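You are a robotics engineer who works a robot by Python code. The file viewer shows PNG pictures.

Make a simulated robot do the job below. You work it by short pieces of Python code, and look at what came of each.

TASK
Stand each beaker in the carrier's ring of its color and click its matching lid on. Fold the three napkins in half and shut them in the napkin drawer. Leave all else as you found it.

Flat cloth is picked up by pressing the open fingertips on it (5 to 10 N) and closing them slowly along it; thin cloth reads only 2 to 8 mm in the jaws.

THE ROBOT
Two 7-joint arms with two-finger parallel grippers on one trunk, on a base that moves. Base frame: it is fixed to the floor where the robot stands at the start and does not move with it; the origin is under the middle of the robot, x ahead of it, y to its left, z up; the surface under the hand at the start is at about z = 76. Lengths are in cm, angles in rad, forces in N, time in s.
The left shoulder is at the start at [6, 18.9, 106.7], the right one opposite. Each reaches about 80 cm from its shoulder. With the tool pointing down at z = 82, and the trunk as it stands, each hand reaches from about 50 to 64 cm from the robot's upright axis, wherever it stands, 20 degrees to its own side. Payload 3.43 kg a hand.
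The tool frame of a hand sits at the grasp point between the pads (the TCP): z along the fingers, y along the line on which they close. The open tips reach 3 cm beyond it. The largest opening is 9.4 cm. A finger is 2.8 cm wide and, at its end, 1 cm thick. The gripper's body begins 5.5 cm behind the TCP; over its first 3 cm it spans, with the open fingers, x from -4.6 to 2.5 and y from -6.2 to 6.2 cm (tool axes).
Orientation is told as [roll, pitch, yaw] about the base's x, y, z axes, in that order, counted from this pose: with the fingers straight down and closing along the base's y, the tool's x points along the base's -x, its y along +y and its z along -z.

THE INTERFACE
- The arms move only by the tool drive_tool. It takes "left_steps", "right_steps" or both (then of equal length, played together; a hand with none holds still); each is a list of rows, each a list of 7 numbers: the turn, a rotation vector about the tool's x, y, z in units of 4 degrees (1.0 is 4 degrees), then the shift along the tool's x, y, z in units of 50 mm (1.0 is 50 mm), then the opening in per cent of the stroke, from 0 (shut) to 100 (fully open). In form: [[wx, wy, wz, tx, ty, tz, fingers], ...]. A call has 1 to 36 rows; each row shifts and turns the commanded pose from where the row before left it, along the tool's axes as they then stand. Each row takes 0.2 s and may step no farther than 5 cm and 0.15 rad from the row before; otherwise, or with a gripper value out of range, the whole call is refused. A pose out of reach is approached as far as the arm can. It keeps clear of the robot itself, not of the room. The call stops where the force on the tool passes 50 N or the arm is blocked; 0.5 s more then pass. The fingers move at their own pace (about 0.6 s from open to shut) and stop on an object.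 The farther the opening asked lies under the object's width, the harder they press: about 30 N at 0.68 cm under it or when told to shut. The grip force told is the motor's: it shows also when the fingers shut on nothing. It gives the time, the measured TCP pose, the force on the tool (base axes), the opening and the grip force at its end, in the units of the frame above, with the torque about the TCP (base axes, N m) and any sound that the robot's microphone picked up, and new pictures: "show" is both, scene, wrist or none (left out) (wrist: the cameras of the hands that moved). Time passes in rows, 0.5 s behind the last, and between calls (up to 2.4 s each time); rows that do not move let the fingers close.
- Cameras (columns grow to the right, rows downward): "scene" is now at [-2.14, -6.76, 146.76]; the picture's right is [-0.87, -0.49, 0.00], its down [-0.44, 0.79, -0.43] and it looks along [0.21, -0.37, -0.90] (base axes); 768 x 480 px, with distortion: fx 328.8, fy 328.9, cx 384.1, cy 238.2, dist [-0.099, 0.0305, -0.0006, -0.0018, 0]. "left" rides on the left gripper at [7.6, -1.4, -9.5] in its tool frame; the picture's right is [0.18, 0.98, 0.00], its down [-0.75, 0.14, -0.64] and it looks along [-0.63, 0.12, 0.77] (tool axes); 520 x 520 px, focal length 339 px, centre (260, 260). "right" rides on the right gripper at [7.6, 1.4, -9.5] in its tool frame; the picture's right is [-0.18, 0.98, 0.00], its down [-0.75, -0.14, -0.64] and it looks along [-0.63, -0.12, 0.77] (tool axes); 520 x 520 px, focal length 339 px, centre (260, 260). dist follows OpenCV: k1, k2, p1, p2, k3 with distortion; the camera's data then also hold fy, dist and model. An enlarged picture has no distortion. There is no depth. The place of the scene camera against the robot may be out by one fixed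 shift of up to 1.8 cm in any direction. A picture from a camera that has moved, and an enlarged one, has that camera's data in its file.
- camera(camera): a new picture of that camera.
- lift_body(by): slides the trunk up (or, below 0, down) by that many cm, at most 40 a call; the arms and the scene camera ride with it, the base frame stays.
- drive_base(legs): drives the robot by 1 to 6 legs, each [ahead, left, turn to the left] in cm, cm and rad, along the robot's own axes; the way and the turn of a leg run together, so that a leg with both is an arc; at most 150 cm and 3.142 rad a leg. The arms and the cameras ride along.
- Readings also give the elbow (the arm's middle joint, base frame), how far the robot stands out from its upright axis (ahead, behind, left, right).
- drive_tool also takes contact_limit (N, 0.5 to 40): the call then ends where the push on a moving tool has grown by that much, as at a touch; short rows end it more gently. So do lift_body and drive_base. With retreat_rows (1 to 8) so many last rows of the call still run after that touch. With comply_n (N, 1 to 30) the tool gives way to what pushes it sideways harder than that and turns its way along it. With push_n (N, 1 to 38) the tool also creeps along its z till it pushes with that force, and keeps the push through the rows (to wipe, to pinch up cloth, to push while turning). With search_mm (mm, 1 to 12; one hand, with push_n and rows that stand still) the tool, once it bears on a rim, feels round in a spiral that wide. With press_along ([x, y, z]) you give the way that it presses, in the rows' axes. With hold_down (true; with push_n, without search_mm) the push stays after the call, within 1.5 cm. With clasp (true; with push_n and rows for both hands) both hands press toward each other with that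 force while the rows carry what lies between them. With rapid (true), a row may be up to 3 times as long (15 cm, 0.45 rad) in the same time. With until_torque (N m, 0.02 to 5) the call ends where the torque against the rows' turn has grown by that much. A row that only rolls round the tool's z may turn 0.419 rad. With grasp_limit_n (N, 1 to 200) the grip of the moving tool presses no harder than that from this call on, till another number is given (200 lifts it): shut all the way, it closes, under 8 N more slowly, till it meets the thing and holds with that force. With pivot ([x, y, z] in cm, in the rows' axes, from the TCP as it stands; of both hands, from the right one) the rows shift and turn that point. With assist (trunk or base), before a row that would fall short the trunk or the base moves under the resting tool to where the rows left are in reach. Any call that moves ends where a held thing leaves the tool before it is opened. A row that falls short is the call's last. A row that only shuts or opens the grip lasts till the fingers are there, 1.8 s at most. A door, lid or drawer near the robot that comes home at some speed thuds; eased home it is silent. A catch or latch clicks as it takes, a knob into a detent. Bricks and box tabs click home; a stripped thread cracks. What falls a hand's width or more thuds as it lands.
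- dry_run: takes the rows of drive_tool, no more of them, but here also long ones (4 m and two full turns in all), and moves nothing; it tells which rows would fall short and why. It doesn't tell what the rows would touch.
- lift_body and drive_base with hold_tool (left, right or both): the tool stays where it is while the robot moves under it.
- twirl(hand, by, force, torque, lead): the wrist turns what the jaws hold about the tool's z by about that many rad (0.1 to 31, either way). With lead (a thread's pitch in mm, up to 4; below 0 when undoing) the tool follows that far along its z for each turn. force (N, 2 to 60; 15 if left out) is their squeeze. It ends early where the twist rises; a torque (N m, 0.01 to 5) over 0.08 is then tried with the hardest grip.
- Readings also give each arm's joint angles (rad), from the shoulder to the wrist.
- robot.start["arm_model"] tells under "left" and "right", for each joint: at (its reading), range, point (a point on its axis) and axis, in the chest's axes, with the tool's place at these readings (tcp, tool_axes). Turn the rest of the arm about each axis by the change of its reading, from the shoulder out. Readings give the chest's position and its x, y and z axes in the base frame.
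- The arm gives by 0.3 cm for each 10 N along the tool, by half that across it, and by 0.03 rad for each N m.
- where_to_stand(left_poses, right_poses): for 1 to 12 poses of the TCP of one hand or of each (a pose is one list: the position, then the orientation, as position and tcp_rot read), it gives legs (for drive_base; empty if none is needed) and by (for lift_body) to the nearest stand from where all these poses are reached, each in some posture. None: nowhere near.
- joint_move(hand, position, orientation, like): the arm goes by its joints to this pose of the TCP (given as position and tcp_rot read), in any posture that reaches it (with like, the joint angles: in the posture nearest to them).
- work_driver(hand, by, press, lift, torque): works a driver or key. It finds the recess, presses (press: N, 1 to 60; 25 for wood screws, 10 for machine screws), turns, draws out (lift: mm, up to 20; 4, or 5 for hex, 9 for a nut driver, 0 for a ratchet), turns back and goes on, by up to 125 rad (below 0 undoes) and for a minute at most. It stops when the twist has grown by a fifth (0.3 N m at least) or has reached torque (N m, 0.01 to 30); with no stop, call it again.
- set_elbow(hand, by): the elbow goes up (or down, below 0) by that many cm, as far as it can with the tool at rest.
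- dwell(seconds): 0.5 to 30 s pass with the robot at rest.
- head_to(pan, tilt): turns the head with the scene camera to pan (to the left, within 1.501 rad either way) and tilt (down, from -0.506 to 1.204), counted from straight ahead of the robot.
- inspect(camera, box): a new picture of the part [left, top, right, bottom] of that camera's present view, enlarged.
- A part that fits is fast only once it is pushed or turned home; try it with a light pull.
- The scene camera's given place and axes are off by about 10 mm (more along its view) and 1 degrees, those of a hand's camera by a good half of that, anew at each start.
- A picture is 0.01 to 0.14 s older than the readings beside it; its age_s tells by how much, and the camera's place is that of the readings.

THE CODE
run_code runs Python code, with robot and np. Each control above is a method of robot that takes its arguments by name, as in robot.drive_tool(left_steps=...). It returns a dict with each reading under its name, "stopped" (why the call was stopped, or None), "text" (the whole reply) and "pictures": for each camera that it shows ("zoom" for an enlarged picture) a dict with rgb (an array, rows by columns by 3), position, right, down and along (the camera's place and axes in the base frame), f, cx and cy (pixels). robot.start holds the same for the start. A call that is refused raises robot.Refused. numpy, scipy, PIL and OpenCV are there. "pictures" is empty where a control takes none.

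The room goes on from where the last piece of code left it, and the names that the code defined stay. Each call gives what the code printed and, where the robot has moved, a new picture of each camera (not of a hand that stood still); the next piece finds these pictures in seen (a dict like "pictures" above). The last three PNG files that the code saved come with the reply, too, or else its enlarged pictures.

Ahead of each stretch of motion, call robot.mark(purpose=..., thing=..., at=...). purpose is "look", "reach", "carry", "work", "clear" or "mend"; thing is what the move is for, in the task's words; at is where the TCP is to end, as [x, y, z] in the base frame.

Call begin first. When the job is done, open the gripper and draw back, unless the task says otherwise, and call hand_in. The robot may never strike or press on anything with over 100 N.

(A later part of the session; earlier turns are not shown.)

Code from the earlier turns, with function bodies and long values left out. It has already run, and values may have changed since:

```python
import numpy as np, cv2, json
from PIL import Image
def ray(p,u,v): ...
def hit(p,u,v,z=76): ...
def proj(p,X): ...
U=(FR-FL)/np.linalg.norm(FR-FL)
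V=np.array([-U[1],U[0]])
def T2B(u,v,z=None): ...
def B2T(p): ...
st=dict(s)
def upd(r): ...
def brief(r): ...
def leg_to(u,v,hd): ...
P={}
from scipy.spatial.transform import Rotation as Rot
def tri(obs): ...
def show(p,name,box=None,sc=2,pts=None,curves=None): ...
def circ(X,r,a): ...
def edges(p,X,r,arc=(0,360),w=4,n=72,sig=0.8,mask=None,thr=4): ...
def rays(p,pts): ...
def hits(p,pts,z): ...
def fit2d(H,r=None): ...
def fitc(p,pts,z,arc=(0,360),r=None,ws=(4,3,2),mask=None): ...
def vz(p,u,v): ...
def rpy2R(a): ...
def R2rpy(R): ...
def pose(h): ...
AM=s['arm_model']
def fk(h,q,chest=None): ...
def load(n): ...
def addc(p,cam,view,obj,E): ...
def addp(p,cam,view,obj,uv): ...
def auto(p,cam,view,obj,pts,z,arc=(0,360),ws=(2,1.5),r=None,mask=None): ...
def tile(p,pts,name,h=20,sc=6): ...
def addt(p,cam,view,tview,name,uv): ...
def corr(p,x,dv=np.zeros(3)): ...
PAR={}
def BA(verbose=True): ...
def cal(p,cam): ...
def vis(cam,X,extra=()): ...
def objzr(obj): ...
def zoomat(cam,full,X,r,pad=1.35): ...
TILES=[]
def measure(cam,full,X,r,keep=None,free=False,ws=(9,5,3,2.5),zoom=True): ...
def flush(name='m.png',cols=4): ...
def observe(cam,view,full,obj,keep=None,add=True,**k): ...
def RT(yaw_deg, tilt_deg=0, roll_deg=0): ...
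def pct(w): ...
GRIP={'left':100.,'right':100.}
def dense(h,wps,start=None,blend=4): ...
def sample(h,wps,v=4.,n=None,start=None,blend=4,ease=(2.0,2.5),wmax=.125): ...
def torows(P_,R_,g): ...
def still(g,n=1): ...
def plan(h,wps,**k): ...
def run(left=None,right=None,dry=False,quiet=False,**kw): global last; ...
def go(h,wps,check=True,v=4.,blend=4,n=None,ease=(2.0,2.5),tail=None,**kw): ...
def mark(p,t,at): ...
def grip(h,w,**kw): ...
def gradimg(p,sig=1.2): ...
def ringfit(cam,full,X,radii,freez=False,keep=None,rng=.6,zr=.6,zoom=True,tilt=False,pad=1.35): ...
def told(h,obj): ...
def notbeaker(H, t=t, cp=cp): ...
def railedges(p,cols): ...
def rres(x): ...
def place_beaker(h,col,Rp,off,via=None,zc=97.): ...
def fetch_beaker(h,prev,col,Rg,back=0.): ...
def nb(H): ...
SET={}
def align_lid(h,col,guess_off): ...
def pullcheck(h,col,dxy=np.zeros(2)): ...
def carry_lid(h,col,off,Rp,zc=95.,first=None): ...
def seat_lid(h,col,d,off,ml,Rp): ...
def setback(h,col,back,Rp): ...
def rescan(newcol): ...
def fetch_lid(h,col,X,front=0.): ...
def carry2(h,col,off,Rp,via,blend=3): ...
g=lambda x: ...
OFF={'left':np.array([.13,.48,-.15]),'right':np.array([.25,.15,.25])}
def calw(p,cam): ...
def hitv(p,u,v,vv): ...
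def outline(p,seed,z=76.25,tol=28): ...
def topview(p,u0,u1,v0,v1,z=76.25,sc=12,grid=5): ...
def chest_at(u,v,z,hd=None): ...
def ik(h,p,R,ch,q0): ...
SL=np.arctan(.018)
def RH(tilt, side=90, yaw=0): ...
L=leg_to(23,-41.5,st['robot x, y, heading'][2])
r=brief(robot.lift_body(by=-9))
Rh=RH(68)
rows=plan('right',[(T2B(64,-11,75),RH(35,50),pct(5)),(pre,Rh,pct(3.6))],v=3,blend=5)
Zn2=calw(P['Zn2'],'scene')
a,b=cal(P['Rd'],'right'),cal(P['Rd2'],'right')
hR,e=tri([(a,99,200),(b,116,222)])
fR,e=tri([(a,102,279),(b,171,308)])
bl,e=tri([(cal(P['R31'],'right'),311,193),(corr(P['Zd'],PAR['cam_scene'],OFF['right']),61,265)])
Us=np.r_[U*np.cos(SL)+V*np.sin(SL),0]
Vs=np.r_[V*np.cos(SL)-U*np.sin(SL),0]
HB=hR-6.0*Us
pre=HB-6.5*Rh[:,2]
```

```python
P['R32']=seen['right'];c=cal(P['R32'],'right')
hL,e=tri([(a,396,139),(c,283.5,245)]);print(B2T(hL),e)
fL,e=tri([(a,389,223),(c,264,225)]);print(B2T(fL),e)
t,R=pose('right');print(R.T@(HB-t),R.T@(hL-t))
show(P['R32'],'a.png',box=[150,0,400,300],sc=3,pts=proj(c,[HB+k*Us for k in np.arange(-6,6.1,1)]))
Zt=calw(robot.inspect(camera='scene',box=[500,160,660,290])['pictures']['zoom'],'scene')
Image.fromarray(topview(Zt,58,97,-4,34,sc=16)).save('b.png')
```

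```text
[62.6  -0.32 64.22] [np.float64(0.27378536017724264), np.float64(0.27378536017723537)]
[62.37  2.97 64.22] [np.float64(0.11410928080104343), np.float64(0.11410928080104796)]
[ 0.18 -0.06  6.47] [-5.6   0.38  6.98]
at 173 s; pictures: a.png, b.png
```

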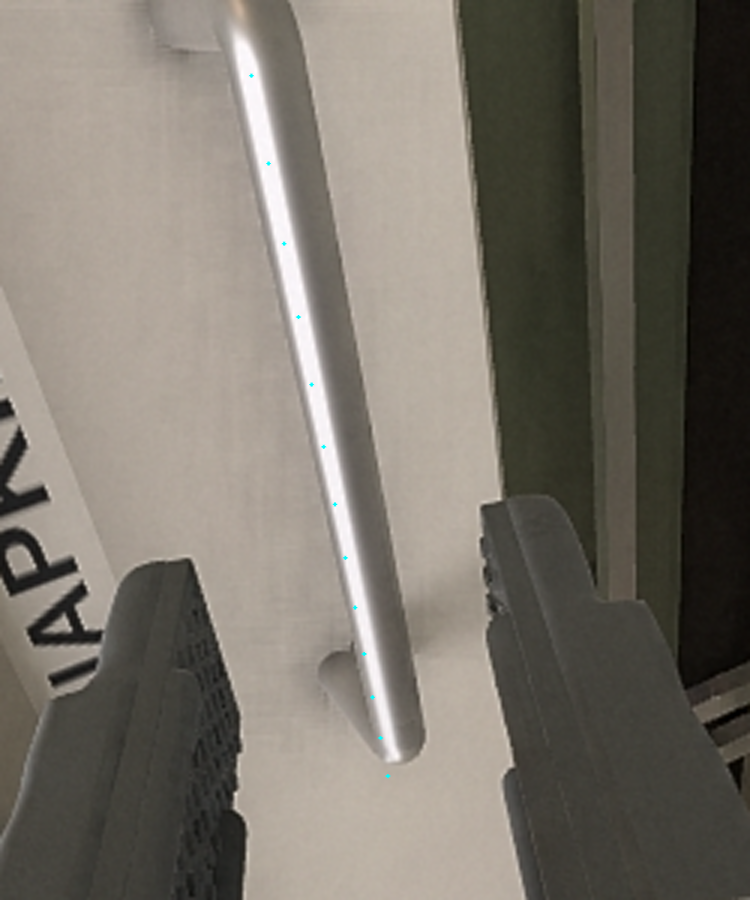

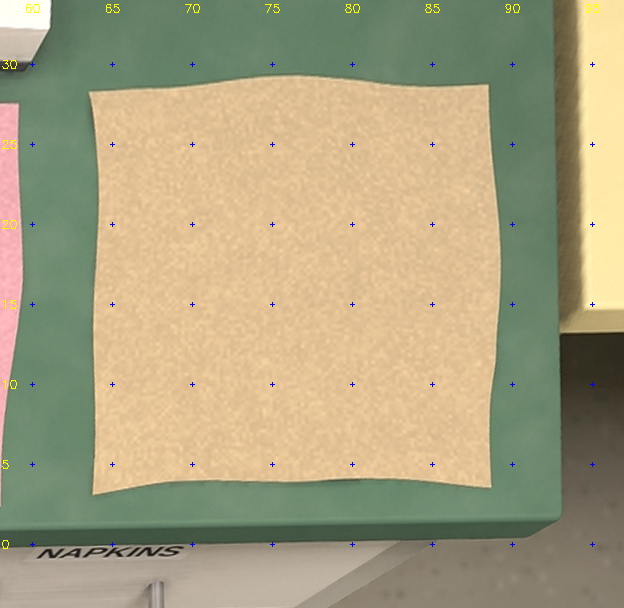

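```python
HB=t+R@np.array([0.1,.27,6.6]);g=HB-1.65*Rh[:,2]
mark('reach','napkin drawer',g)
go('right',[(g,Rh,pct(3.2))],v=1.8,check=False)
r=grip('right',0,grasp_limit_n=35)
assert .7<st['right_grip_width']<1.5
p,R=pose('right');G0=p.copy()
print(run(right=plan('right',[(p-33*Vs,)],v=2.5),dry=True))
mark('work','napkin drawer',p-30*Vs)
r=go('right',[(p-17*Vs,)],v=1.8,ease=(5,3),comply_n=6,check=False)
```

```text
right n 5 T [68.36 -2.   65.07] rot [-1.189, -0.002, 1.588] F [-0.5, -0.1, -0.2] w 3.42 gf 0.1
    {'stopped': None, 'clock': 174.6, "right joints allow a turn about the tool's z of": [4.538, -1.745], 'stops so far': '1, the hardest at 50 N'}
right n 1 T [68.4  -1.99 65.26] rot [-1.19, 0.005, 1.592] F [1.2, 0.3, 5.1] w 0.97 gf 30.0
    {'stopped': None, 'clock': 175.2, "right joints allow a turn about the tool's z of": [4.538, -1.745], 'stops so far': '1, the hardest at 50 N'}
dry: every row is in reach {'right_steps': 15}
True
right n 13 T [ 68.67 -18.51  65.07] rot [-1.194, 0.007, 1.604] F [12.7, -9.5, 1.2] w 0.99 gf 29.8
    {'stopped': None, 'clock': 178.3, "right joints allow a turn about the tool's z of": [4.538, -1.745], 'stops so far': '1, the hardest at 50 N'}
at 178 s; pictures: scene, right
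```

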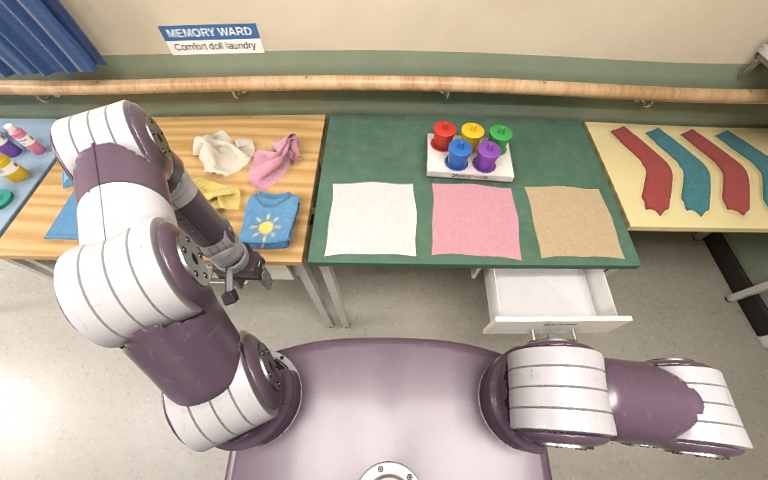

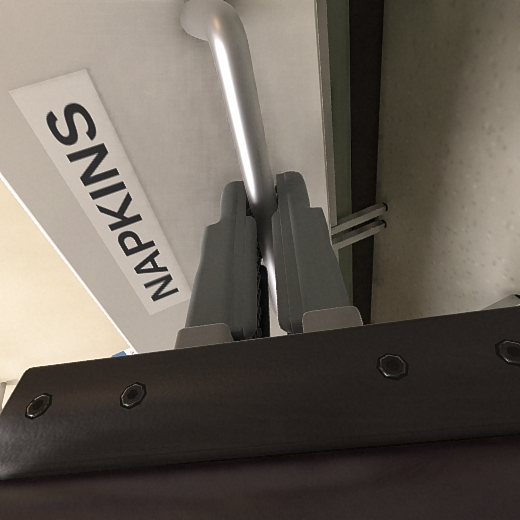

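```python
P['Zd2']=robot.inspect(camera='scene',box=[470,245,640,350])['pictures']['zoom']
p,R=pose('right')
for dd in(16,19,22): run(right=plan('right',[(p-dd*Vs,)],v=2.5),dry=True)
```

```text
dry: every row is in reach {'right_steps': 8}
dry: every row is in reach {'right_steps': 10}
dry: right hand would fall short: row 10, 11 (row 10: joint 1 at its end (1 is at the shoulder); short by 1.2 cm and 0.0 rad; no clear posture reaches the last pose from here; it does with the base -10.0 cm ahead and 0.0 to the left; it does with the tool turned by [0.105, 0.244, 0.0] rad about the base axes; with assist the robot looks for a place from which the rows are in reach) {'right_steps': 11}
at 178 s; pictures: scene, 330_zoom.png
```

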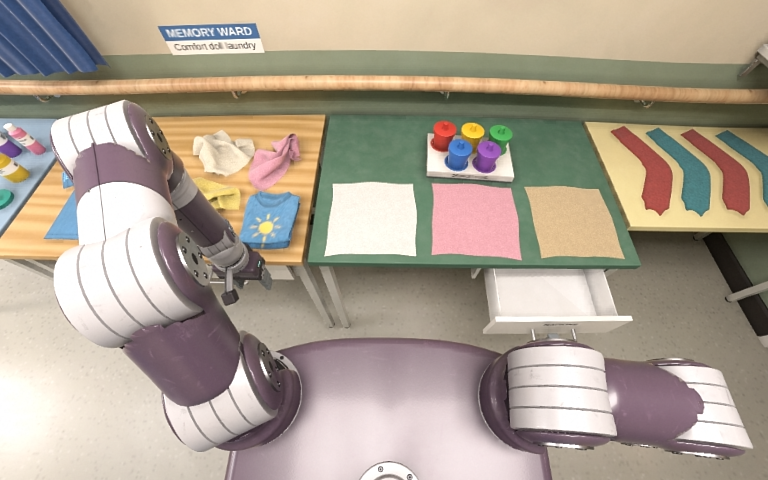

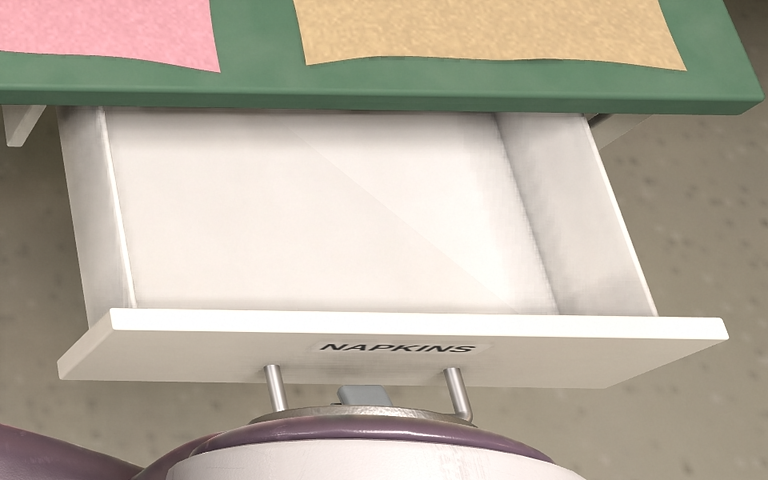

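```python
r=go('right',[(p-16.5*Vs,)],v=.5,ease=(1,1),comply_n=6,contact_limit=14,check=False)
print('out by',(G0-pose('right')[0])@Vs)
P['Zd3']=robot.inspect(camera='scene',box=[460,245,690,400])['pictures']['zoom']
```

```text
right n 34 T [ 68.76 -32.5   65.05] rot [-1.197, 0.006, 1.604] F [3.7, -5.7, 0.3] w 0.99 gf 30.1
    {'stopped': "stopped in row 31 (right hand): the force on the tool changed by as much as was asked; the commanded pose now lies on the row's line, as far along as the tool got", 'clock': 185.0, "right joints allow a turn about the tool's z of": [4.363, -1.745], 'stops so far': '1, the hardest at 50 N', 'stopped in row 31 (right hand)': "the force on the tool changed by as much as was asked; the commanded pose now lies on the row's line, as far along as the tool got"}
out by 30.5088329821832
at 185 s; pictures: scene, right, 336_zoom.png
```

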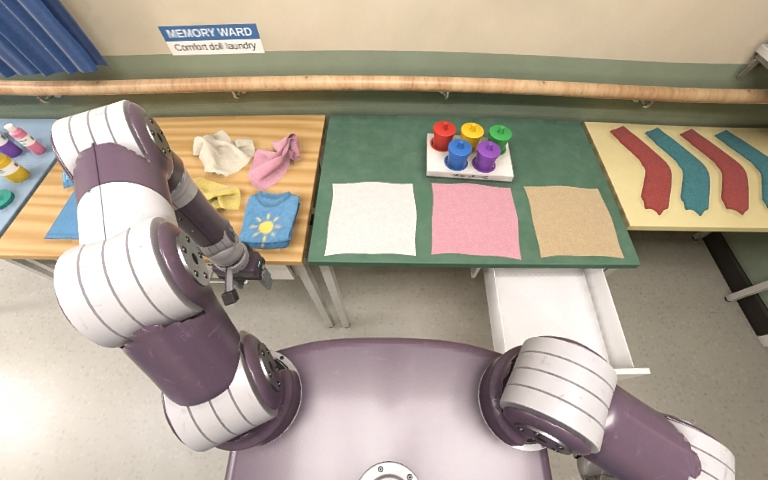

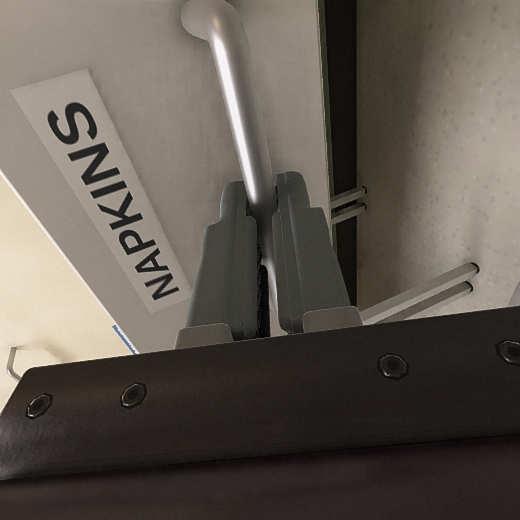

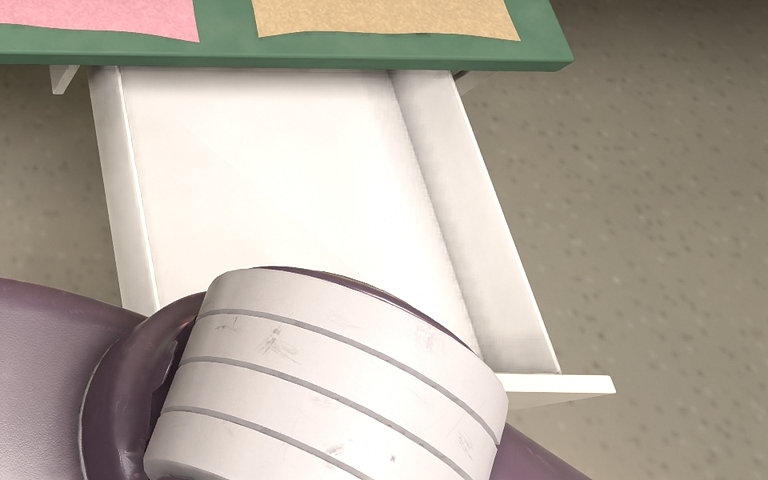

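```python
Z2,Z3=calw(P['Zd2'],'scene'),calw(P['Zd3'],'scene')
def hitu(p,u,v,uu):
    o,d=ray(p,u,v);t=(uu-B2T(o)[0])/(d[:2]@U);return B2T(o+t*d)
print('front corners');
for nm,(u,v),uu in[('TL outer',(112,329),49.9),('TL inner',(111,308),49.9),('TR outer',(729,339),88.1),('TR inner',(722,318),88.1),('BL',(58,379),49.9),('BR',(608,388),88.1)]: print(nm,hitu(Z2,u,v,uu))
for vv in(-13.5,-14,-14.5):print(vv,hitv(Z2,112,329,vv-.34),hitv(Z2,729,339,vv+.34),hitv(Z2,58,379,vv-.34))
for z in(68,69,70,71,72):
    print(z,'left top',B2T(hit(Z3,120,68,z))[:2],B2T(hit(Z3,158,305,z))[:2],'right top',B2T(hit(Z3,452,72,z))[:2],B2T(hit(Z3,559,372,z))[:2])
for z in(59,60,61,62):
    print(z,'floor right',B2T(hit(Z3,389,71,z))[:2],B2T(hit(Z3,483,355,z))[:2],'left outer bottom',B2T(hit(Z3,88,67,z))[:2],B2T(hit(Z3,122,308,z))[:2])
```

```text
front corners
TL outer [ 49.9  -13.72  72.2 ]
TL inner [ 49.9  -12.51  72.56]
TR outer [ 88.1  -13.05  72.19]
TR inner [ 88.1  -11.75  72.26]
BL [ 49.9  -13.69  59.6 ]
BR [ 88.1  -13.12  60.02]
-13.5 [ 49.77 -13.84  72.59] [ 87.82 -13.16  72.55] [ 49.72 -13.84  60.2 ]
-14 [ 49.19 -14.34  74.28] [ 86.5  -13.66  74.19] [ 49.15 -14.34  62.15]
-14.5 [ 48.61 -14.84  75.97] [ 85.18 -14.16  75.84] [ 48.57 -14.84  64.09]
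68 left top [53.06  3.37] [ 53.2  -20.24] right top [87.27  4.05] [ 87.4  -24.76]
69 left top [52.7   2.89] [ 52.84 -20.45] right top [86.52  3.57] [ 86.64 -24.92]
70 left top [52.34  2.41] [ 52.47 -20.66] right top [85.77  3.08] [ 85.89 -25.08]
71 left top [51.98  1.93] [ 52.11 -20.87] right top [85.02  2.59] [ 85.14 -25.24]
72 left top [51.62  1.44] [ 51.75 -21.08] right top [84.26  2.1 ] [ 84.38 -25.39]
59 floor right [86.9   8.33] [ 87.36 -22.01] left outer bottom [52.67  7.69] [ 52.82 -18.75]
60 floor right [86.22  7.85] [ 86.67 -22.19] left outer bottom [52.35  7.21] [ 52.5  -18.96]
61 floor right [85.54  7.36] [ 85.99 -22.36] left outer bottom [52.03  6.73] [ 52.17 -19.16]
62 floor right [84.87  6.87] [ 85.31 -22.53] left outer bottom [51.7   6.25] [ 51.85 -19.37]
at 185 s; pictures: none, as the robot has not moved
```

```python
def simq(h,wps,q0=None,start=None,ch=None,step=2,**k):
    P_,R_,g=sample(h,wps,start=start,**k);q=np.array(st[h+'_joint angles'] if q0 is None else q0,float)
    ch=ch or (np.array(st['chest position']),np.array(st['chest axes']).T)
    for i in range(1,len(P_)):
        q,e=ik(h,P_[i],R_[i],ch,q)
        if i%step==0 or i==len(P_)-1: print(i,B2T(P_[i]).round(0),q,round(e,2))
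NAP={'white':((6.2,14.58),(27.0,15.25)),'pink':((36.0,15.72),(57.0,14.95)),'tan':((65.95,15.72),(86.95,16.1))}
def pinch_poses(name):
    a,b=np.array(NAP[name][0]),np.array(NAP[name][1]);ang=np.degrees(np.arctan2(*(b-a)[::-1]))
    return (T2B(*a,76.13+.2+3.08)+OFF['left'],RT(-90+ang)),(T2B(*b,76.13+.2+3.08)+OFF['right'],RT(90+ang))
(pl,Rl),(pr,Rr_)=pinch_poses('white');print(B2T(pl),B2T(pr))
p,R=pose('right')
WR=[(p-3.8*R[:,2],R,pct(3.4)),(T2B(67,-33,82),RH(55)),(T2B(55,-8,90),RH(35,90,-15),pct(5)),(T2B(32,11,89),RH(8,90,0)),(pr+[0,0,5],Rr_)]
simq('right',WR,v=4,blend=[1.5,6,8,5])
rows=plan('right',WR,v=4,blend=[1.5,6,8,5]);run(right=rows,dry=True)
```

```text
[ 5.71 14.49 79.26] [26.76 15.41 79.66]
2 [ 69. -36.  68.] [ 2.18  1.59  0.83  0.46 -2.27 -1.34 -1.35] 0.0
4 [ 68. -34.  76.] [ 2.13  1.02  1.16  0.81 -2.21 -1.14 -1.43] 0.0
6 [ 66. -30.  82.] [ 2.02  0.53  1.36  1.17 -2.06 -0.96 -1.48] 0.0
8 [ 63. -24.  85.] [ 1.76  0.17  1.55  1.44 -1.67 -0.83 -1.57] 0.0
10 [ 59. -17.  87.] [ 1.31 -0.15  1.64  1.65 -1.16 -0.74 -1.55] 0.0
12 [ 56. -10.  89.] [ 0.77 -0.29  1.59  1.74 -0.62 -0.55 -1.46] 0.0
14 [51. -4. 90.] [ 0.36 -0.26  1.52  1.63 -0.26 -0.27 -1.46] 0.0
16 [44.  1. 90.] [ 0.1   0.07  1.18  1.6   0.27 -0.11 -1.81] 0.0
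18 [38.  6. 89.] [-0.07  0.83  0.01  2.06  1.06 -0.05 -2.5 ] 0.0
20 [32. 11. 88.] [-0.18  1.05 -0.22  2.02  1.59 -0.03 -2.98] 4.99
22 [28. 15. 85.] [-0.25  1.19 -0.22  1.88  1.65 -0.02 -2.98] 9.62
23 [27. 15. 85.] [-0.26  1.21 -0.22  1.85  1.66 -0.02 -2.98] 10.55
dry: right hand would fall short: row 19, 20, 21, 22, 23 (row 19: joint 7 at its end (1 is at the shoulder); short by 2.9 cm and 0.052 rad; another posture of the arm reaches the last pose; with assist the robot looks for a place from which the rows are in reach) {'right_steps': 23}
at 185 s; pictures: scene
```

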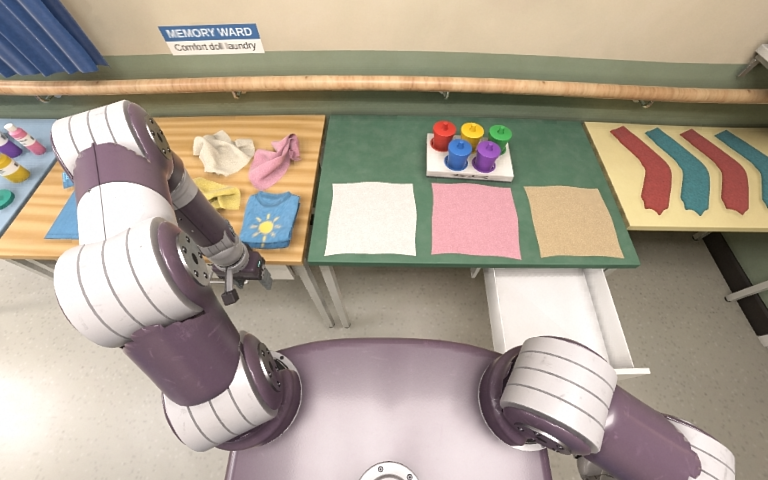

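```python
def shoulder(h):
    return np.array(st['chest position'])+np.array(st['chest axes']).T@np.array(AM[h]['point'][1])
def RRad(h,pos,tilt,Rv):
    d=(pos-shoulder(h))[:2];d/=np.linalg.norm(d);ax=np.array([d[1],-d[0],0])
    return Rot.from_rotvec(ax*np.radians(tilt)).as_matrix()@Rv
a1=T2B(55,-8,89);a2=T2B(46,-.5,89.5);a3=T2B(37,7,88.5)
WR=[(p-3.8*R[:,2],R,pct(3.4)),(T2B(67,-32,81),RH(55)),(a1,RRad('right',a1,22,Rr_),pct(5)),(a2,RRad('right',a2,4,Rr_)),(a3,Rr_),(pr+[0,0,5],Rr_)]
simq('right',WR,v=4,blend=[1.5,6,6,3,3],step=1)
Rrows=plan('right',WR,v=4,blend=[1.5,6,6,3,3]);run(right=Rrows,dry=True)
p_,R_=pose('left')
WL=[(T2B(-6,-1,88),RT(-35),pct(5)),(pl+[0,0,5],Rl)]
simq('left',WL,v=3,blend=5);Lrows=plan('left',WL,v=3,blend=5);run(left=Lrows,dry=True)
```

```text
1 [ 69. -34.  66.] [ 2.14  1.77  0.71  0.37 -2.23 -1.37 -1.33] 0.0
2 [ 69. -36.  68.] [ 2.18  1.6   0.82  0.45 -2.27 -1.34 -1.35] 0.0
3 [ 68. -35.  72.] [ 2.15  1.29  1.03  0.63 -2.23 -1.22 -1.41] 0.0
4 [ 68. -34.  75.] [ 2.12  1.03  1.17  0.8  -2.19 -1.13 -1.44] 0.0
5 [ 67. -32.  79.] [ 2.06  0.77  1.28  0.98 -2.13 -1.04 -1.46] 0.0
6 [ 66. -29.  81.] [ 1.97  0.52  1.39  1.16 -2.   -0.92 -1.52] 0.0
7 [ 64. -26.  83.] [ 1.83  0.3   1.51  1.31 -1.81 -0.82 -1.59] 0.0
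8 [ 62. -23.  84.] [ 1.64  0.09  1.6   1.44 -1.57 -0.73 -1.65] 0.0
9 [ 61. -20.  85.] [ 1.4  -0.08  1.64  1.56 -1.29 -0.64 -1.69] 0.0
10 [ 59. -16.  86.] [ 1.11 -0.22  1.64  1.65 -1.   -0.52 -1.69] 0.0
11 [ 57. -13.  87.] [ 0.83 -0.29  1.61  1.67 -0.73 -0.37 -1.67] 0.0
12 [ 56. -10.  88.] [ 0.58 -0.29  1.56  1.64 -0.36 -0.19 -1.8 ] 0.0
13 [53. -7. 89.] [ 0.41 -0.29  1.57  1.5  -0.52  0.05 -1.49] 0.0
14 [50. -4. 89.] [ 0.29 -0.1   1.37  1.48 -0.19  0.17 -1.7 ] 0.0
15 [47. -2. 89.] [ 0.2   0.03  1.28  1.37 -0.04  0.35 -1.75] 0.0
16 [44.  1. 89.] [ 0.11  0.15  1.21  1.26 -0.01  0.46 -1.7 ] 0.0
17 [41.  3. 89.] [ 0.03  0.26  1.15  1.16 -0.01  0.54 -1.61] 0.0
18 [39.  6. 89.] [-0.04  0.38  1.07  1.06 -0.    0.62 -1.54] 0.0
19 [36.  8. 88.] [-0.1   0.52  0.99  0.95  0.    0.69 -1.48] 0.0
20 [33. 11. 87.] [-0.16  0.66  0.9   0.84  0.    0.74 -1.43] 0.0
21 [30. 13. 86.] [-0.21  0.83  0.79  0.72  0.    0.81 -1.38] 0.0
22 [28. 15. 85.] [-0.24  0.96  0.69  0.62  0.    0.87 -1.35] 0.0
23 [27. 15. 85.] [-0.26  1.03  0.63  0.57  0.    0.91 -1.33] 0.0
dry: right hand would fall short: row 16, 17, 18, 19, 20, 21, 22, 23 (row 16: joint 7 at its end (1 is at the shoulder); short by 3.9 cm and 0.07 rad; another posture of the arm reaches the last pose; with assist the robot looks for a place from which the rows are in reach) {'right_steps': 23}
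2 [-10.  -7.  85.] [ 0.41  0.54  0.67  1.79  0.02  0.14 -0.6 ] 0.0
4 [-8. -4. 87.] [ 0.31  0.54  0.62  1.74  0.    0.24 -0.74] 0.0
6 [-5. -0. 87.] [ 0.22  0.58  0.57  1.67 -0.    0.32 -0.89] 0.0
8 [-2.  4. 87.] [ 0.12  0.69  0.51  1.53 -0.    0.41 -1.04] 0.0
10 [ 1.  8. 86.] [ 0.04  0.82  0.44  1.38 -0.    0.51 -1.2 ] 0.0
12 [ 4. 12. 85.] [-0.03  0.97  0.35  1.19 -0.    0.62 -1.38] 0.0
14 [ 6. 14. 84.] [-0.07  1.08  0.29  1.07 -0.    0.7  -1.49] 0.0
dry: every row is in reach {'left_steps': 14}
at 185 s; pictures: scene
```

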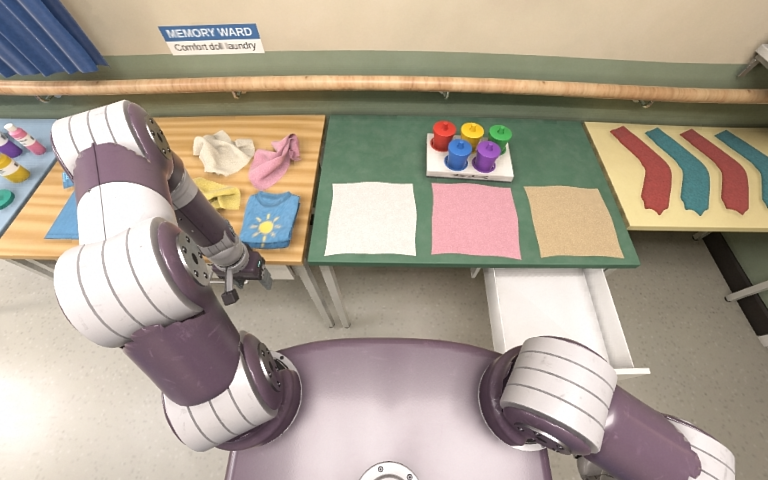

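```python
def tryrows(h,rows):
    t=robot.dry_run(**{h+'_steps':rows})['text'];return t
for tl in(34,28,40):
    pts=[T2B(61,-14,87),T2B(57,-10.5,88),T2B(53,-7,88.7),T2B(49,-3.5,89),T2B(45,0,89),T2B(37,7,88)]
    tls=np.array([1,.78,.55,.33,.12,0])*tl
    WR=[(p-3.8*R[:,2],R,pct(3.4)),(T2B(67.5,-31,80),RH(55,90,-10))]+[(x,RRad('right',x,k,Rr_),pct(5)) for x,k in zip(pts,tls)]+[(pr+[0,0,5],Rr_)]
    bl=[1.5,6,3,2,2,2,2,3]
    Rrows=plan('right',WR,v=4,blend=bl);t=tryrows('right',Rrows);print(tl,len(Rrows),t)
    if 'every' in t: break
simq('right',WR,v=4,blend=bl,step=1)
```

```text
34 23 every row is in reach
1 [ 69. -34.  66.] [ 2.14  1.77  0.71  0.37 -2.23 -1.37 -1.33] 0.0
2 [ 69. -35.  68.] [ 2.18  1.57  0.85  0.47 -2.24 -1.32 -1.36] 0.0
3 [ 68. -34.  72.] [ 2.15  1.26  1.07  0.66 -2.16 -1.18 -1.43] 0.0
4 [ 68. -33.  75.] [ 2.12  0.97  1.24  0.85 -2.05 -1.08 -1.48] 0.0
5 [ 67. -31.  79.] [ 2.05  0.7   1.37  1.04 -1.91 -0.98 -1.53] 0.0
6 [ 66. -28.  81.] [ 1.94  0.45  1.51  1.19 -1.71 -0.88 -1.66] 0.0
7 [ 65. -25.  82.] [ 1.77  0.2   1.64  1.32 -1.44 -0.8  -1.8 ] 0.0
8 [ 64. -22.  84.] [ 1.53  0.05  1.64  1.51 -1.06 -0.75 -2.  ] 0.0
9 [ 63. -19.  85.] [ 1.23 -0.09  1.64  1.64 -0.65 -0.69 -2.13] 0.0
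10 [ 61. -15.  86.] [ 0.9  -0.19  1.62  1.7  -0.21 -0.59 -2.27] 0.0
11 [ 59. -13.  87.] [ 0.69 -0.2   1.54  1.72  0.02 -0.45 -2.3 ] 0.0
12 [ 56. -10.  88.] [ 0.57 -0.18  1.46  1.71  0.02 -0.29 -2.17] 0.0
13 [54. -7. 89.] [ 0.44 -0.14  1.38  1.66  0.03 -0.11 -2.06] 0.0
14 [51. -5. 89.] [ 0.32 -0.09  1.35  1.54 -0.07  0.09 -1.84] 0.0
15 [48. -2. 89.] [ 0.22  0.02  1.27  1.43 -0.02  0.26 -1.79] 0.0
16 [45.  0. 89.] [ 0.12  0.16  1.19  1.31 -0.    0.42 -1.71] 0.0
17 [42.  3. 89.] [ 0.04  0.27  1.12  1.21 -0.01  0.5  -1.62] 0.0
18 [39.  5. 88.] [-0.04  0.4   1.05  1.1  -0.    0.58 -1.55] 0.0
19 [36.  8. 88.] [-0.1   0.53  0.96  0.99  0.    0.66 -1.49] 0.0
20 [33. 10. 87.] [-0.16  0.67  0.87  0.87  0.    0.72 -1.43] 0.0
21 [30. 13. 86.] [-0.21  0.83  0.77  0.75  0.    0.8  -1.38] 0.0
22 [28. 15. 85.] [-0.24  0.97  0.66  0.65  0.    0.86 -1.35] 0.0
23 [27. 15. 85.] [-0.26  1.04  0.6   0.6   0.    0.9  -1.33] 0.0
at 185 s; pictures: scene
```

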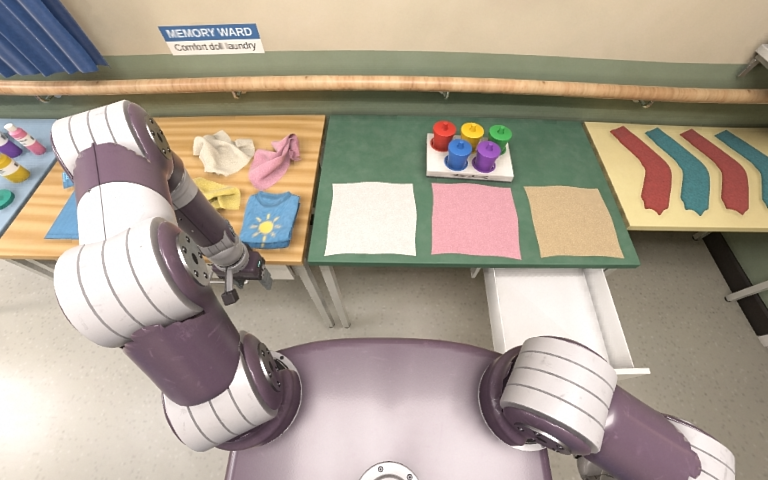

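```python
mark('clear','napkin drawer',p-4*R[:,2]);grip('right',3.6,quiet=True)
p,R=pose('right')
pb=p-4.0*R[:,2]
R1=plan('right',[(pb,R,pct(3.6))],v=2.5,ease=(1.5,.3))
WR=[(T2B(67.5,-31.5,80),RH(55,90,-10))]+[(x,RRad('right',x,k,Rr_),pct(5)) for x,k in zip(pts,tls)]+[(pr+[0,0,4],Rr_)]
Rrows=R1+plan('right',WR,v=3.8,blend=bl[1:],start=(pb,R),ease=(1,2.5))
WL=[(T2B(-6,-1,88),RT(-35),pct(5)),(pl+[0,0,4],Rl)]
Lrows=plan('left',WL,v=3,blend=5,n=18);Lrows=still(GRIP['left'],len(Rrows)-len(Lrows))+Lrows
assert run(Lrows,Rrows,dry=True)
mark('reach','white napkin',pr)
run(Lrows,Rrows);print(st['left_joint angles'],st['right_joint angles'])
```

```text
dry: every row is in reach {'left_steps': 26, 'right_steps': 26}
left n 26 T [ 5.73 14.57 83.26] rot [0.0, -0.002, -1.538] F [-0.1, 0.2, 0.1] w 5.15 gf 0.0
right n 26 T [26.81 15.19 83.77] rot [0.0, 0.003, 1.602] F [-0.6, 0.2, 0.1] w 4.88 gf 0.0
    {'stopped': None, 'clock': 194.0, "left joints allow a turn about the tool's z of": [1.396, -4.363], "right joints allow a turn about the tool's z of": [4.189, -1.571], 'stops so far': '1, the hardest at 50 N'}
[-0.068, 1.084, 0.309, 1.063, 0.002, 0.684, -1.485] [-0.26, 1.031, 0.606, 0.646, -0.005, 0.857, -1.325]
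at 194 s; pictures: scene, right, left
```

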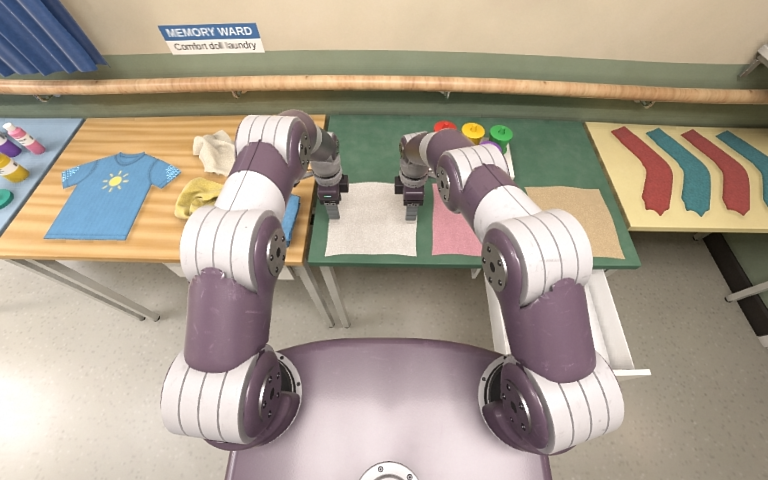

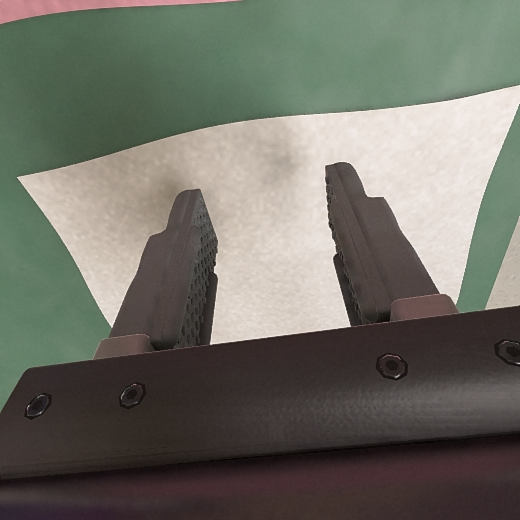

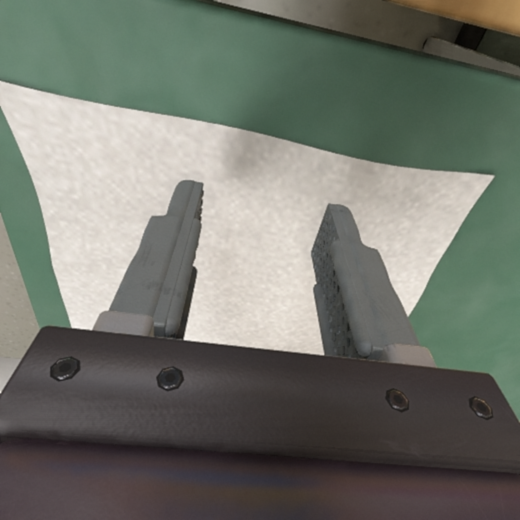

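```python
cl,cr=cal(seen['left'],'left'),cal(seen['right'],'right')
for nm,c,z,pts in(('left',cl,76.15,[(494,175),(-3,80),(250,130)]),('right',cr,76.55,[(18,177),(522,85),(250,120)])):
    X=[B2T(hit(c,*q,z))[:2] for q in pts];print(nm,X,'mid',(X[0]+X[1])/2,'len',np.linalg.norm(X[0]-X[1]),'tcp',B2T(pose(nm)[0]))
```

```text
left [array([ 2.95, 26.73]), array([3.69, 2.01]), array([ 3.43, 13.52])] mid [ 3.32 14.37] len 24.728267990091886 tcp [ 5.73 14.57 83.26]
right [array([28.14, 28.03]), array([28.76,  3.09]), array([29.13, 15.46])] mid [28.45 15.56] len 24.948156143048976 tcp [26.81 15.19 83.77]
at 194 s; pictures: none, as the robot has not moved
```

```python
pl=T2B(5.6,14.45,79.26);pr=T2B(26.75,15.5,79.66)
def two(WL,WR,v=3.,blend=3,ease=(2.,2.5),n=None):
    a=plan('left',WL,v=v,blend=blend,ease=ease,n=n);b=plan('right',WR,v=v,blend=blend,ease=ease,n=len(a))
    if len(b)>len(a): a=plan('left',WL,v=v,blend=blend,ease=ease,n=len(b))
    return a,b
a_,b_=two([(pl+[0,0,.45],Rl,pct(5))],[(pr+[0,0,.45],Rr_,pct(5))],v=1.6)
mark('reach','white napkin',pr)
run(a_,b_)
r=run(still(pct(5),4),still(pct(5),4),push_n=7)
```

```text
left n 4 T [ 5.6  14.46 79.72] rot [0.0, -0.002, -1.538] F [0.1, 0.1, -0.1] w 5.15 gf 0.0
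right n 4 T [26.62 15.51 80.14] rot [0.002, -0.003, 1.602] F [-0.5, -0.2, 0.2] w 4.88 gf 0.1
    {'stopped': None, 'clock': 196.0, "left joints allow a turn about the tool's z of": [1.396, -4.363], "right joints allow a turn about the tool's z of": [4.189, -1.571], 'stops so far': '1, the hardest at 50 N'}
left n 4 T [ 5.6  14.42 79.06] rot [-0.005, 0.0, -1.538] F [-2.5, 1.1, 8.5] w 4.93 gf 1.5
right n 4 T [26.63 15.57 79.58] rot [-0.003, -0.004, 1.604] F [0.1, -1.4, 7.4] w 4.88 gf 0.3
    {'stopped': None, 'clock': 197.3, "left joints allow a turn about the tool's z of": [1.396, -4.363], "right joints allow a turn about the tool's z of": [4.189, -1.571], 'stops so far': '1, the hardest at 50 N'}
at 197 s; pictures: scene, right, left
```

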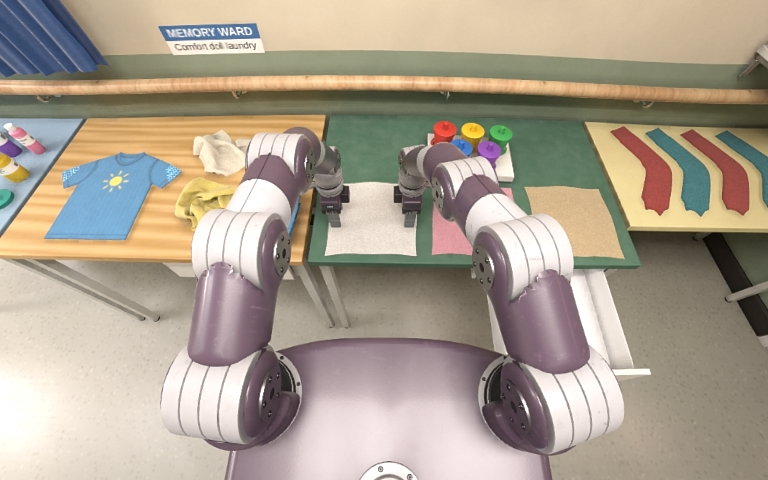

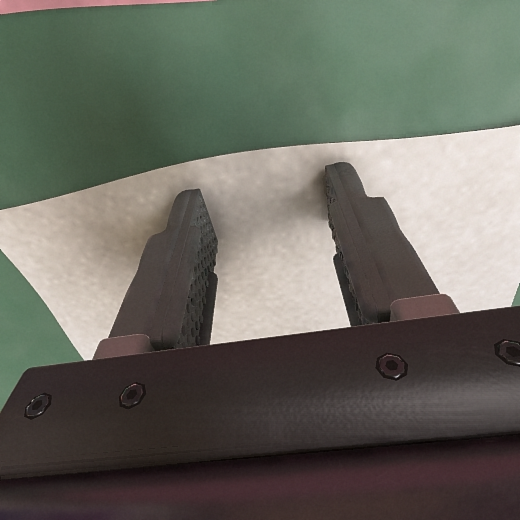

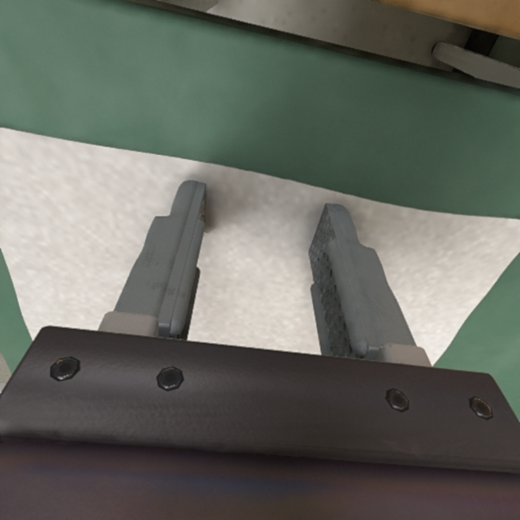

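```python
print(st['left_wrist_torque'],st['right_wrist_torque'])
CL=[[0.,0,0,0,0,0,pct(w)] for w in(4.5,4.0,3.5,3.0,2.5,2.0,1.5,.8,0,0,0)]
mark('work','white napkin',pr)
r=run(CL,CL,push_n=7,grasp_limit_n=30)
print(st['left_wrist_torque'],st['right_wrist_torque'])
z=robot.inspect(camera='scene',box=[305,165,445,275])
```

```text
[0.13, 0.2, 0.03] [-0.07, 0.0, 0.01]
left n 11 T [ 5.6  14.57 79.07] rot [0.003, 0.005, -1.543] F [0.0, 0.3, 8.0] w 0.2 gf 20.6
right n 11 T [26.59 15.56 79.58] rot [-0.007, 0.002, 1.6] F [-1.1, -1.7, 7.2] w 0.22 gf 19.6
    {'stopped': None, 'clock': 201.5, "left joints allow a turn about the tool's z of": [1.396, -4.363], "right joints allow a turn about the tool's z of": [4.189, -1.571], 'stops so far': '1, the hardest at 50 N'}
[0.05, 0.03, 0.01] [-0.03, -0.02, -0.01]
at 202 s; pictures: scene, right, left, 353_zoom.png
```

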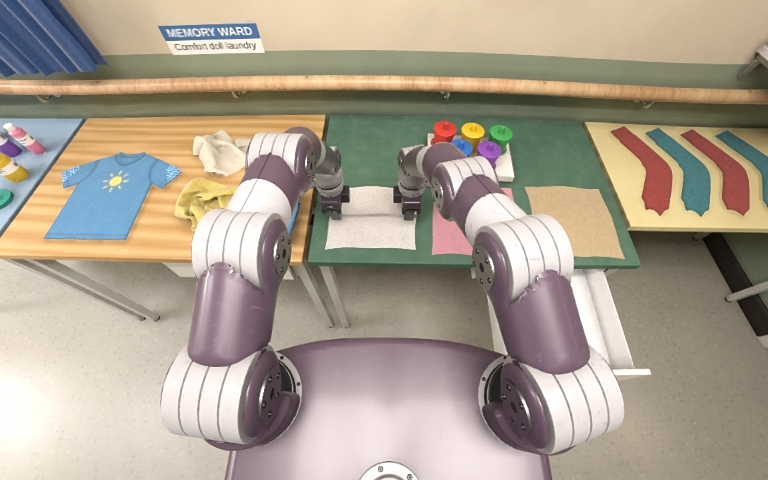

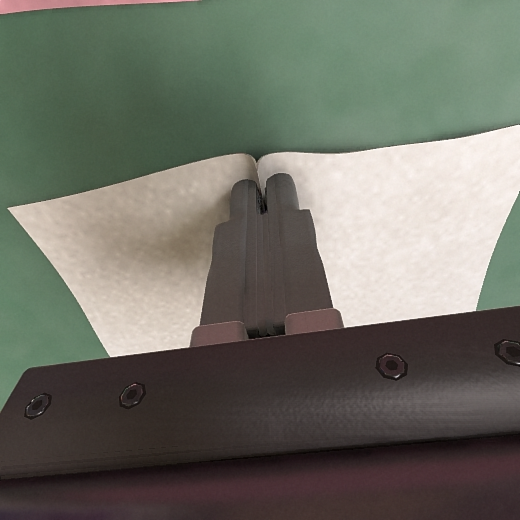

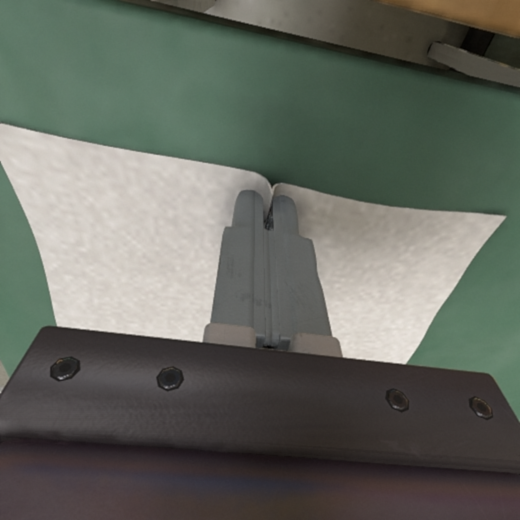

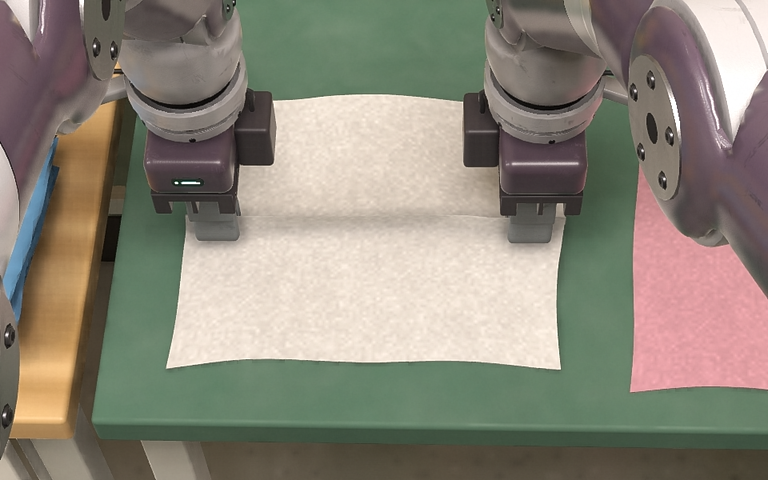

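```python
cl,cr=cal(seen['left'],'left'),cal(seen['right'],'right')
for nm,c,z,pts in(('left',cl,76.15,[(505,215),(-3,123)]),('right',cr,76.55,[(7,208),(523,124)])):
    X=[B2T(hit(c,*q,z))[:2] for q in pts];t=B2T(pose(nm)[0]);print(nm,'far',X[0][1]-t[1],'near',t[1]-X[1][1])
def pair(uc,v,z,half=10.5,tilt=0,ang=1.03):
    c=T2B(uc,v,z);d=np.r_[U*np.cos(np.radians(ang))+V*np.sin(np.radians(ang)),0]
    return (c-half*d+OFF['left'],RH(tilt,-90,ang-1.03)),(c+half*d+OFF['right'],RH(tilt,90,ang-1.03))
def both(seq,**k):
    L_=[];R_=[]
    for s_ in seq:
        a,b=pair(*s_[0],**s_[1]);g=s_[2] if len(s_)>2 else None;L_.append(a+(g,));R_.append(b+(g,))
    return two(L_,R_,**k)
l,r_=pose('left')[0]-OFF['left'],pose('right')[0]-OFF['right'];HALF=np.linalg.norm((l-r_)[:2])/2;C=B2T((l+r_)/2);print(HALF,C)
a_,b_=both([((C[0],C[1]-1,87),dict(half=HALF,ang=1.8)),((C[0]+2,8,92.5),dict(half=HALF)),((C[0]+2.7,-3,92.5),dict(half=HALF))],v=2.6,blend=4)
assert run(a_,b_,dry=True)
mark('work','white napkin',T2B(29.5,-3,92.5))
run(a_,b_)
z=robot.inspect(camera='scene',box=[290,190,490,330])
```

```text
left far 10.388765680457917 near 10.243311878970225
right far 10.767026303016186 near 9.67835934414973
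10.380954917540102 [16.46 15.03 79.28]
dry: every row is in reach {'left_steps': 12, 'right_steps': 12}
left n 12 T [ 8.33 -3.42 92.  ] rot [-0.003, -0.009, -1.552] F [-0.8, -1.6, -0.2] w 0.2 gf 20.6
right n 12 T [29.44 -2.69 92.57] rot [0.005, -0.004, 1.591] F [0.6, 1.8, 0.2] w 0.2 gf 19.1
    {'stopped': None, 'clock': 204.3, "left joints allow a turn about the tool's z of": [1.571, -4.363], "right joints allow a turn about the tool's z of": [4.189, -1.745], 'stops so far': '1, the hardest at 50 N'}
at 204 s; pictures: scene, right, left, 357_zoom.png
```

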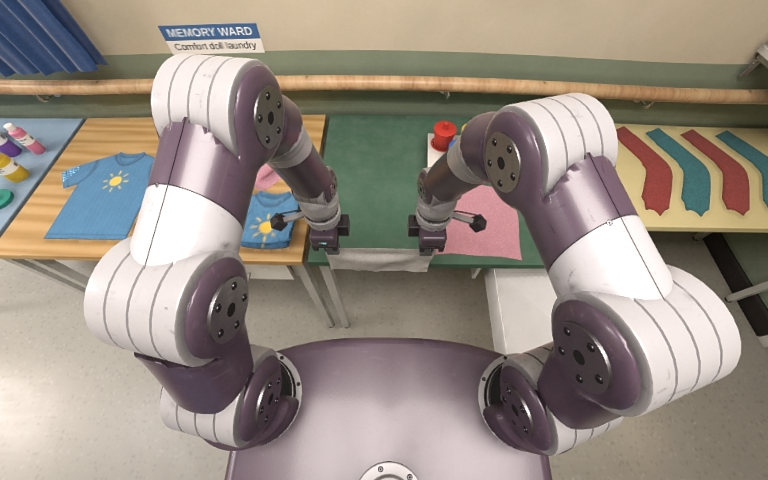

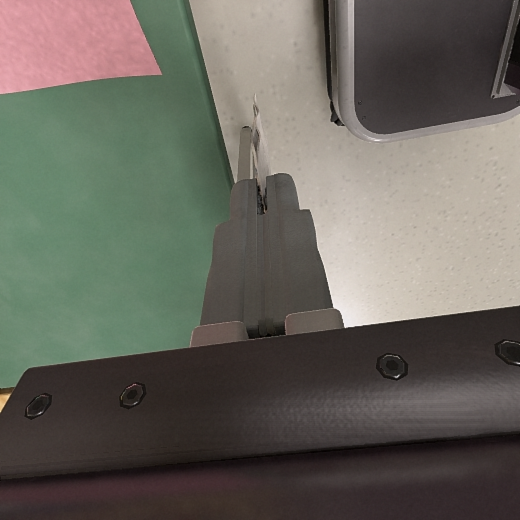

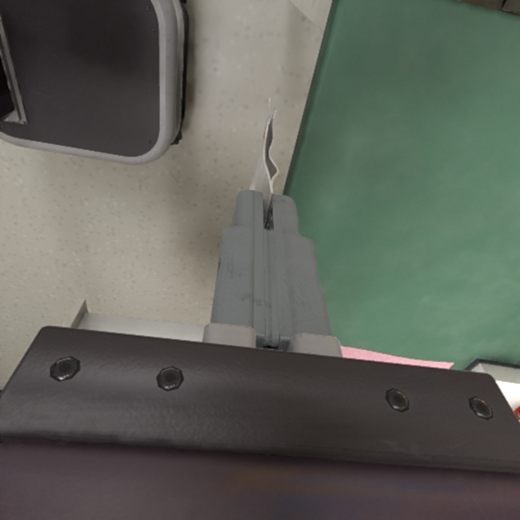

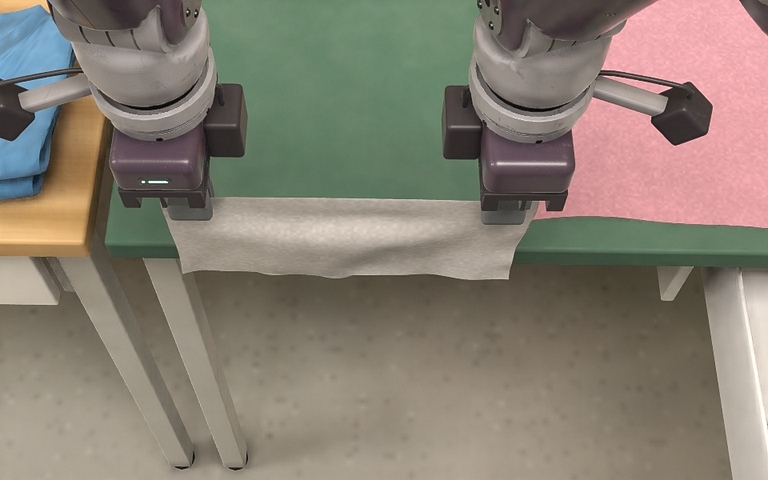

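```python
mark('carry','white napkin',T2B(79.3,-2,92.5))
r=brief(robot.drive_base(legs=[[0,-48.8,0]]));print(B2T(r['robot x, y, heading'][:2]),r['robot x, y, heading'],r['stands out'])
P['Zd4']=robot.inspect(camera='scene',box=[270,200,490,350])['pictures']['zoom']
```

```text
stopped: None | t 207.3
left T [57.83 -2.49 92.03] rot [-0.003, -0.005, -1.983] F [-0.9, -1.8, 0.1] w 0.2 gf 20.8
right T [78.92 -1.36 92.53] rot [0.005, -0.007, 1.161] F [0.4, 1.7, -0.2] w 0.2 gf 19.6
[ 72.11 -40.57] [-41.26, -30.68, -0.414] [44.0, 25.0, 26.0, 28.0]
at 208 s; pictures: scene, right, left, 360_zoom.png
```

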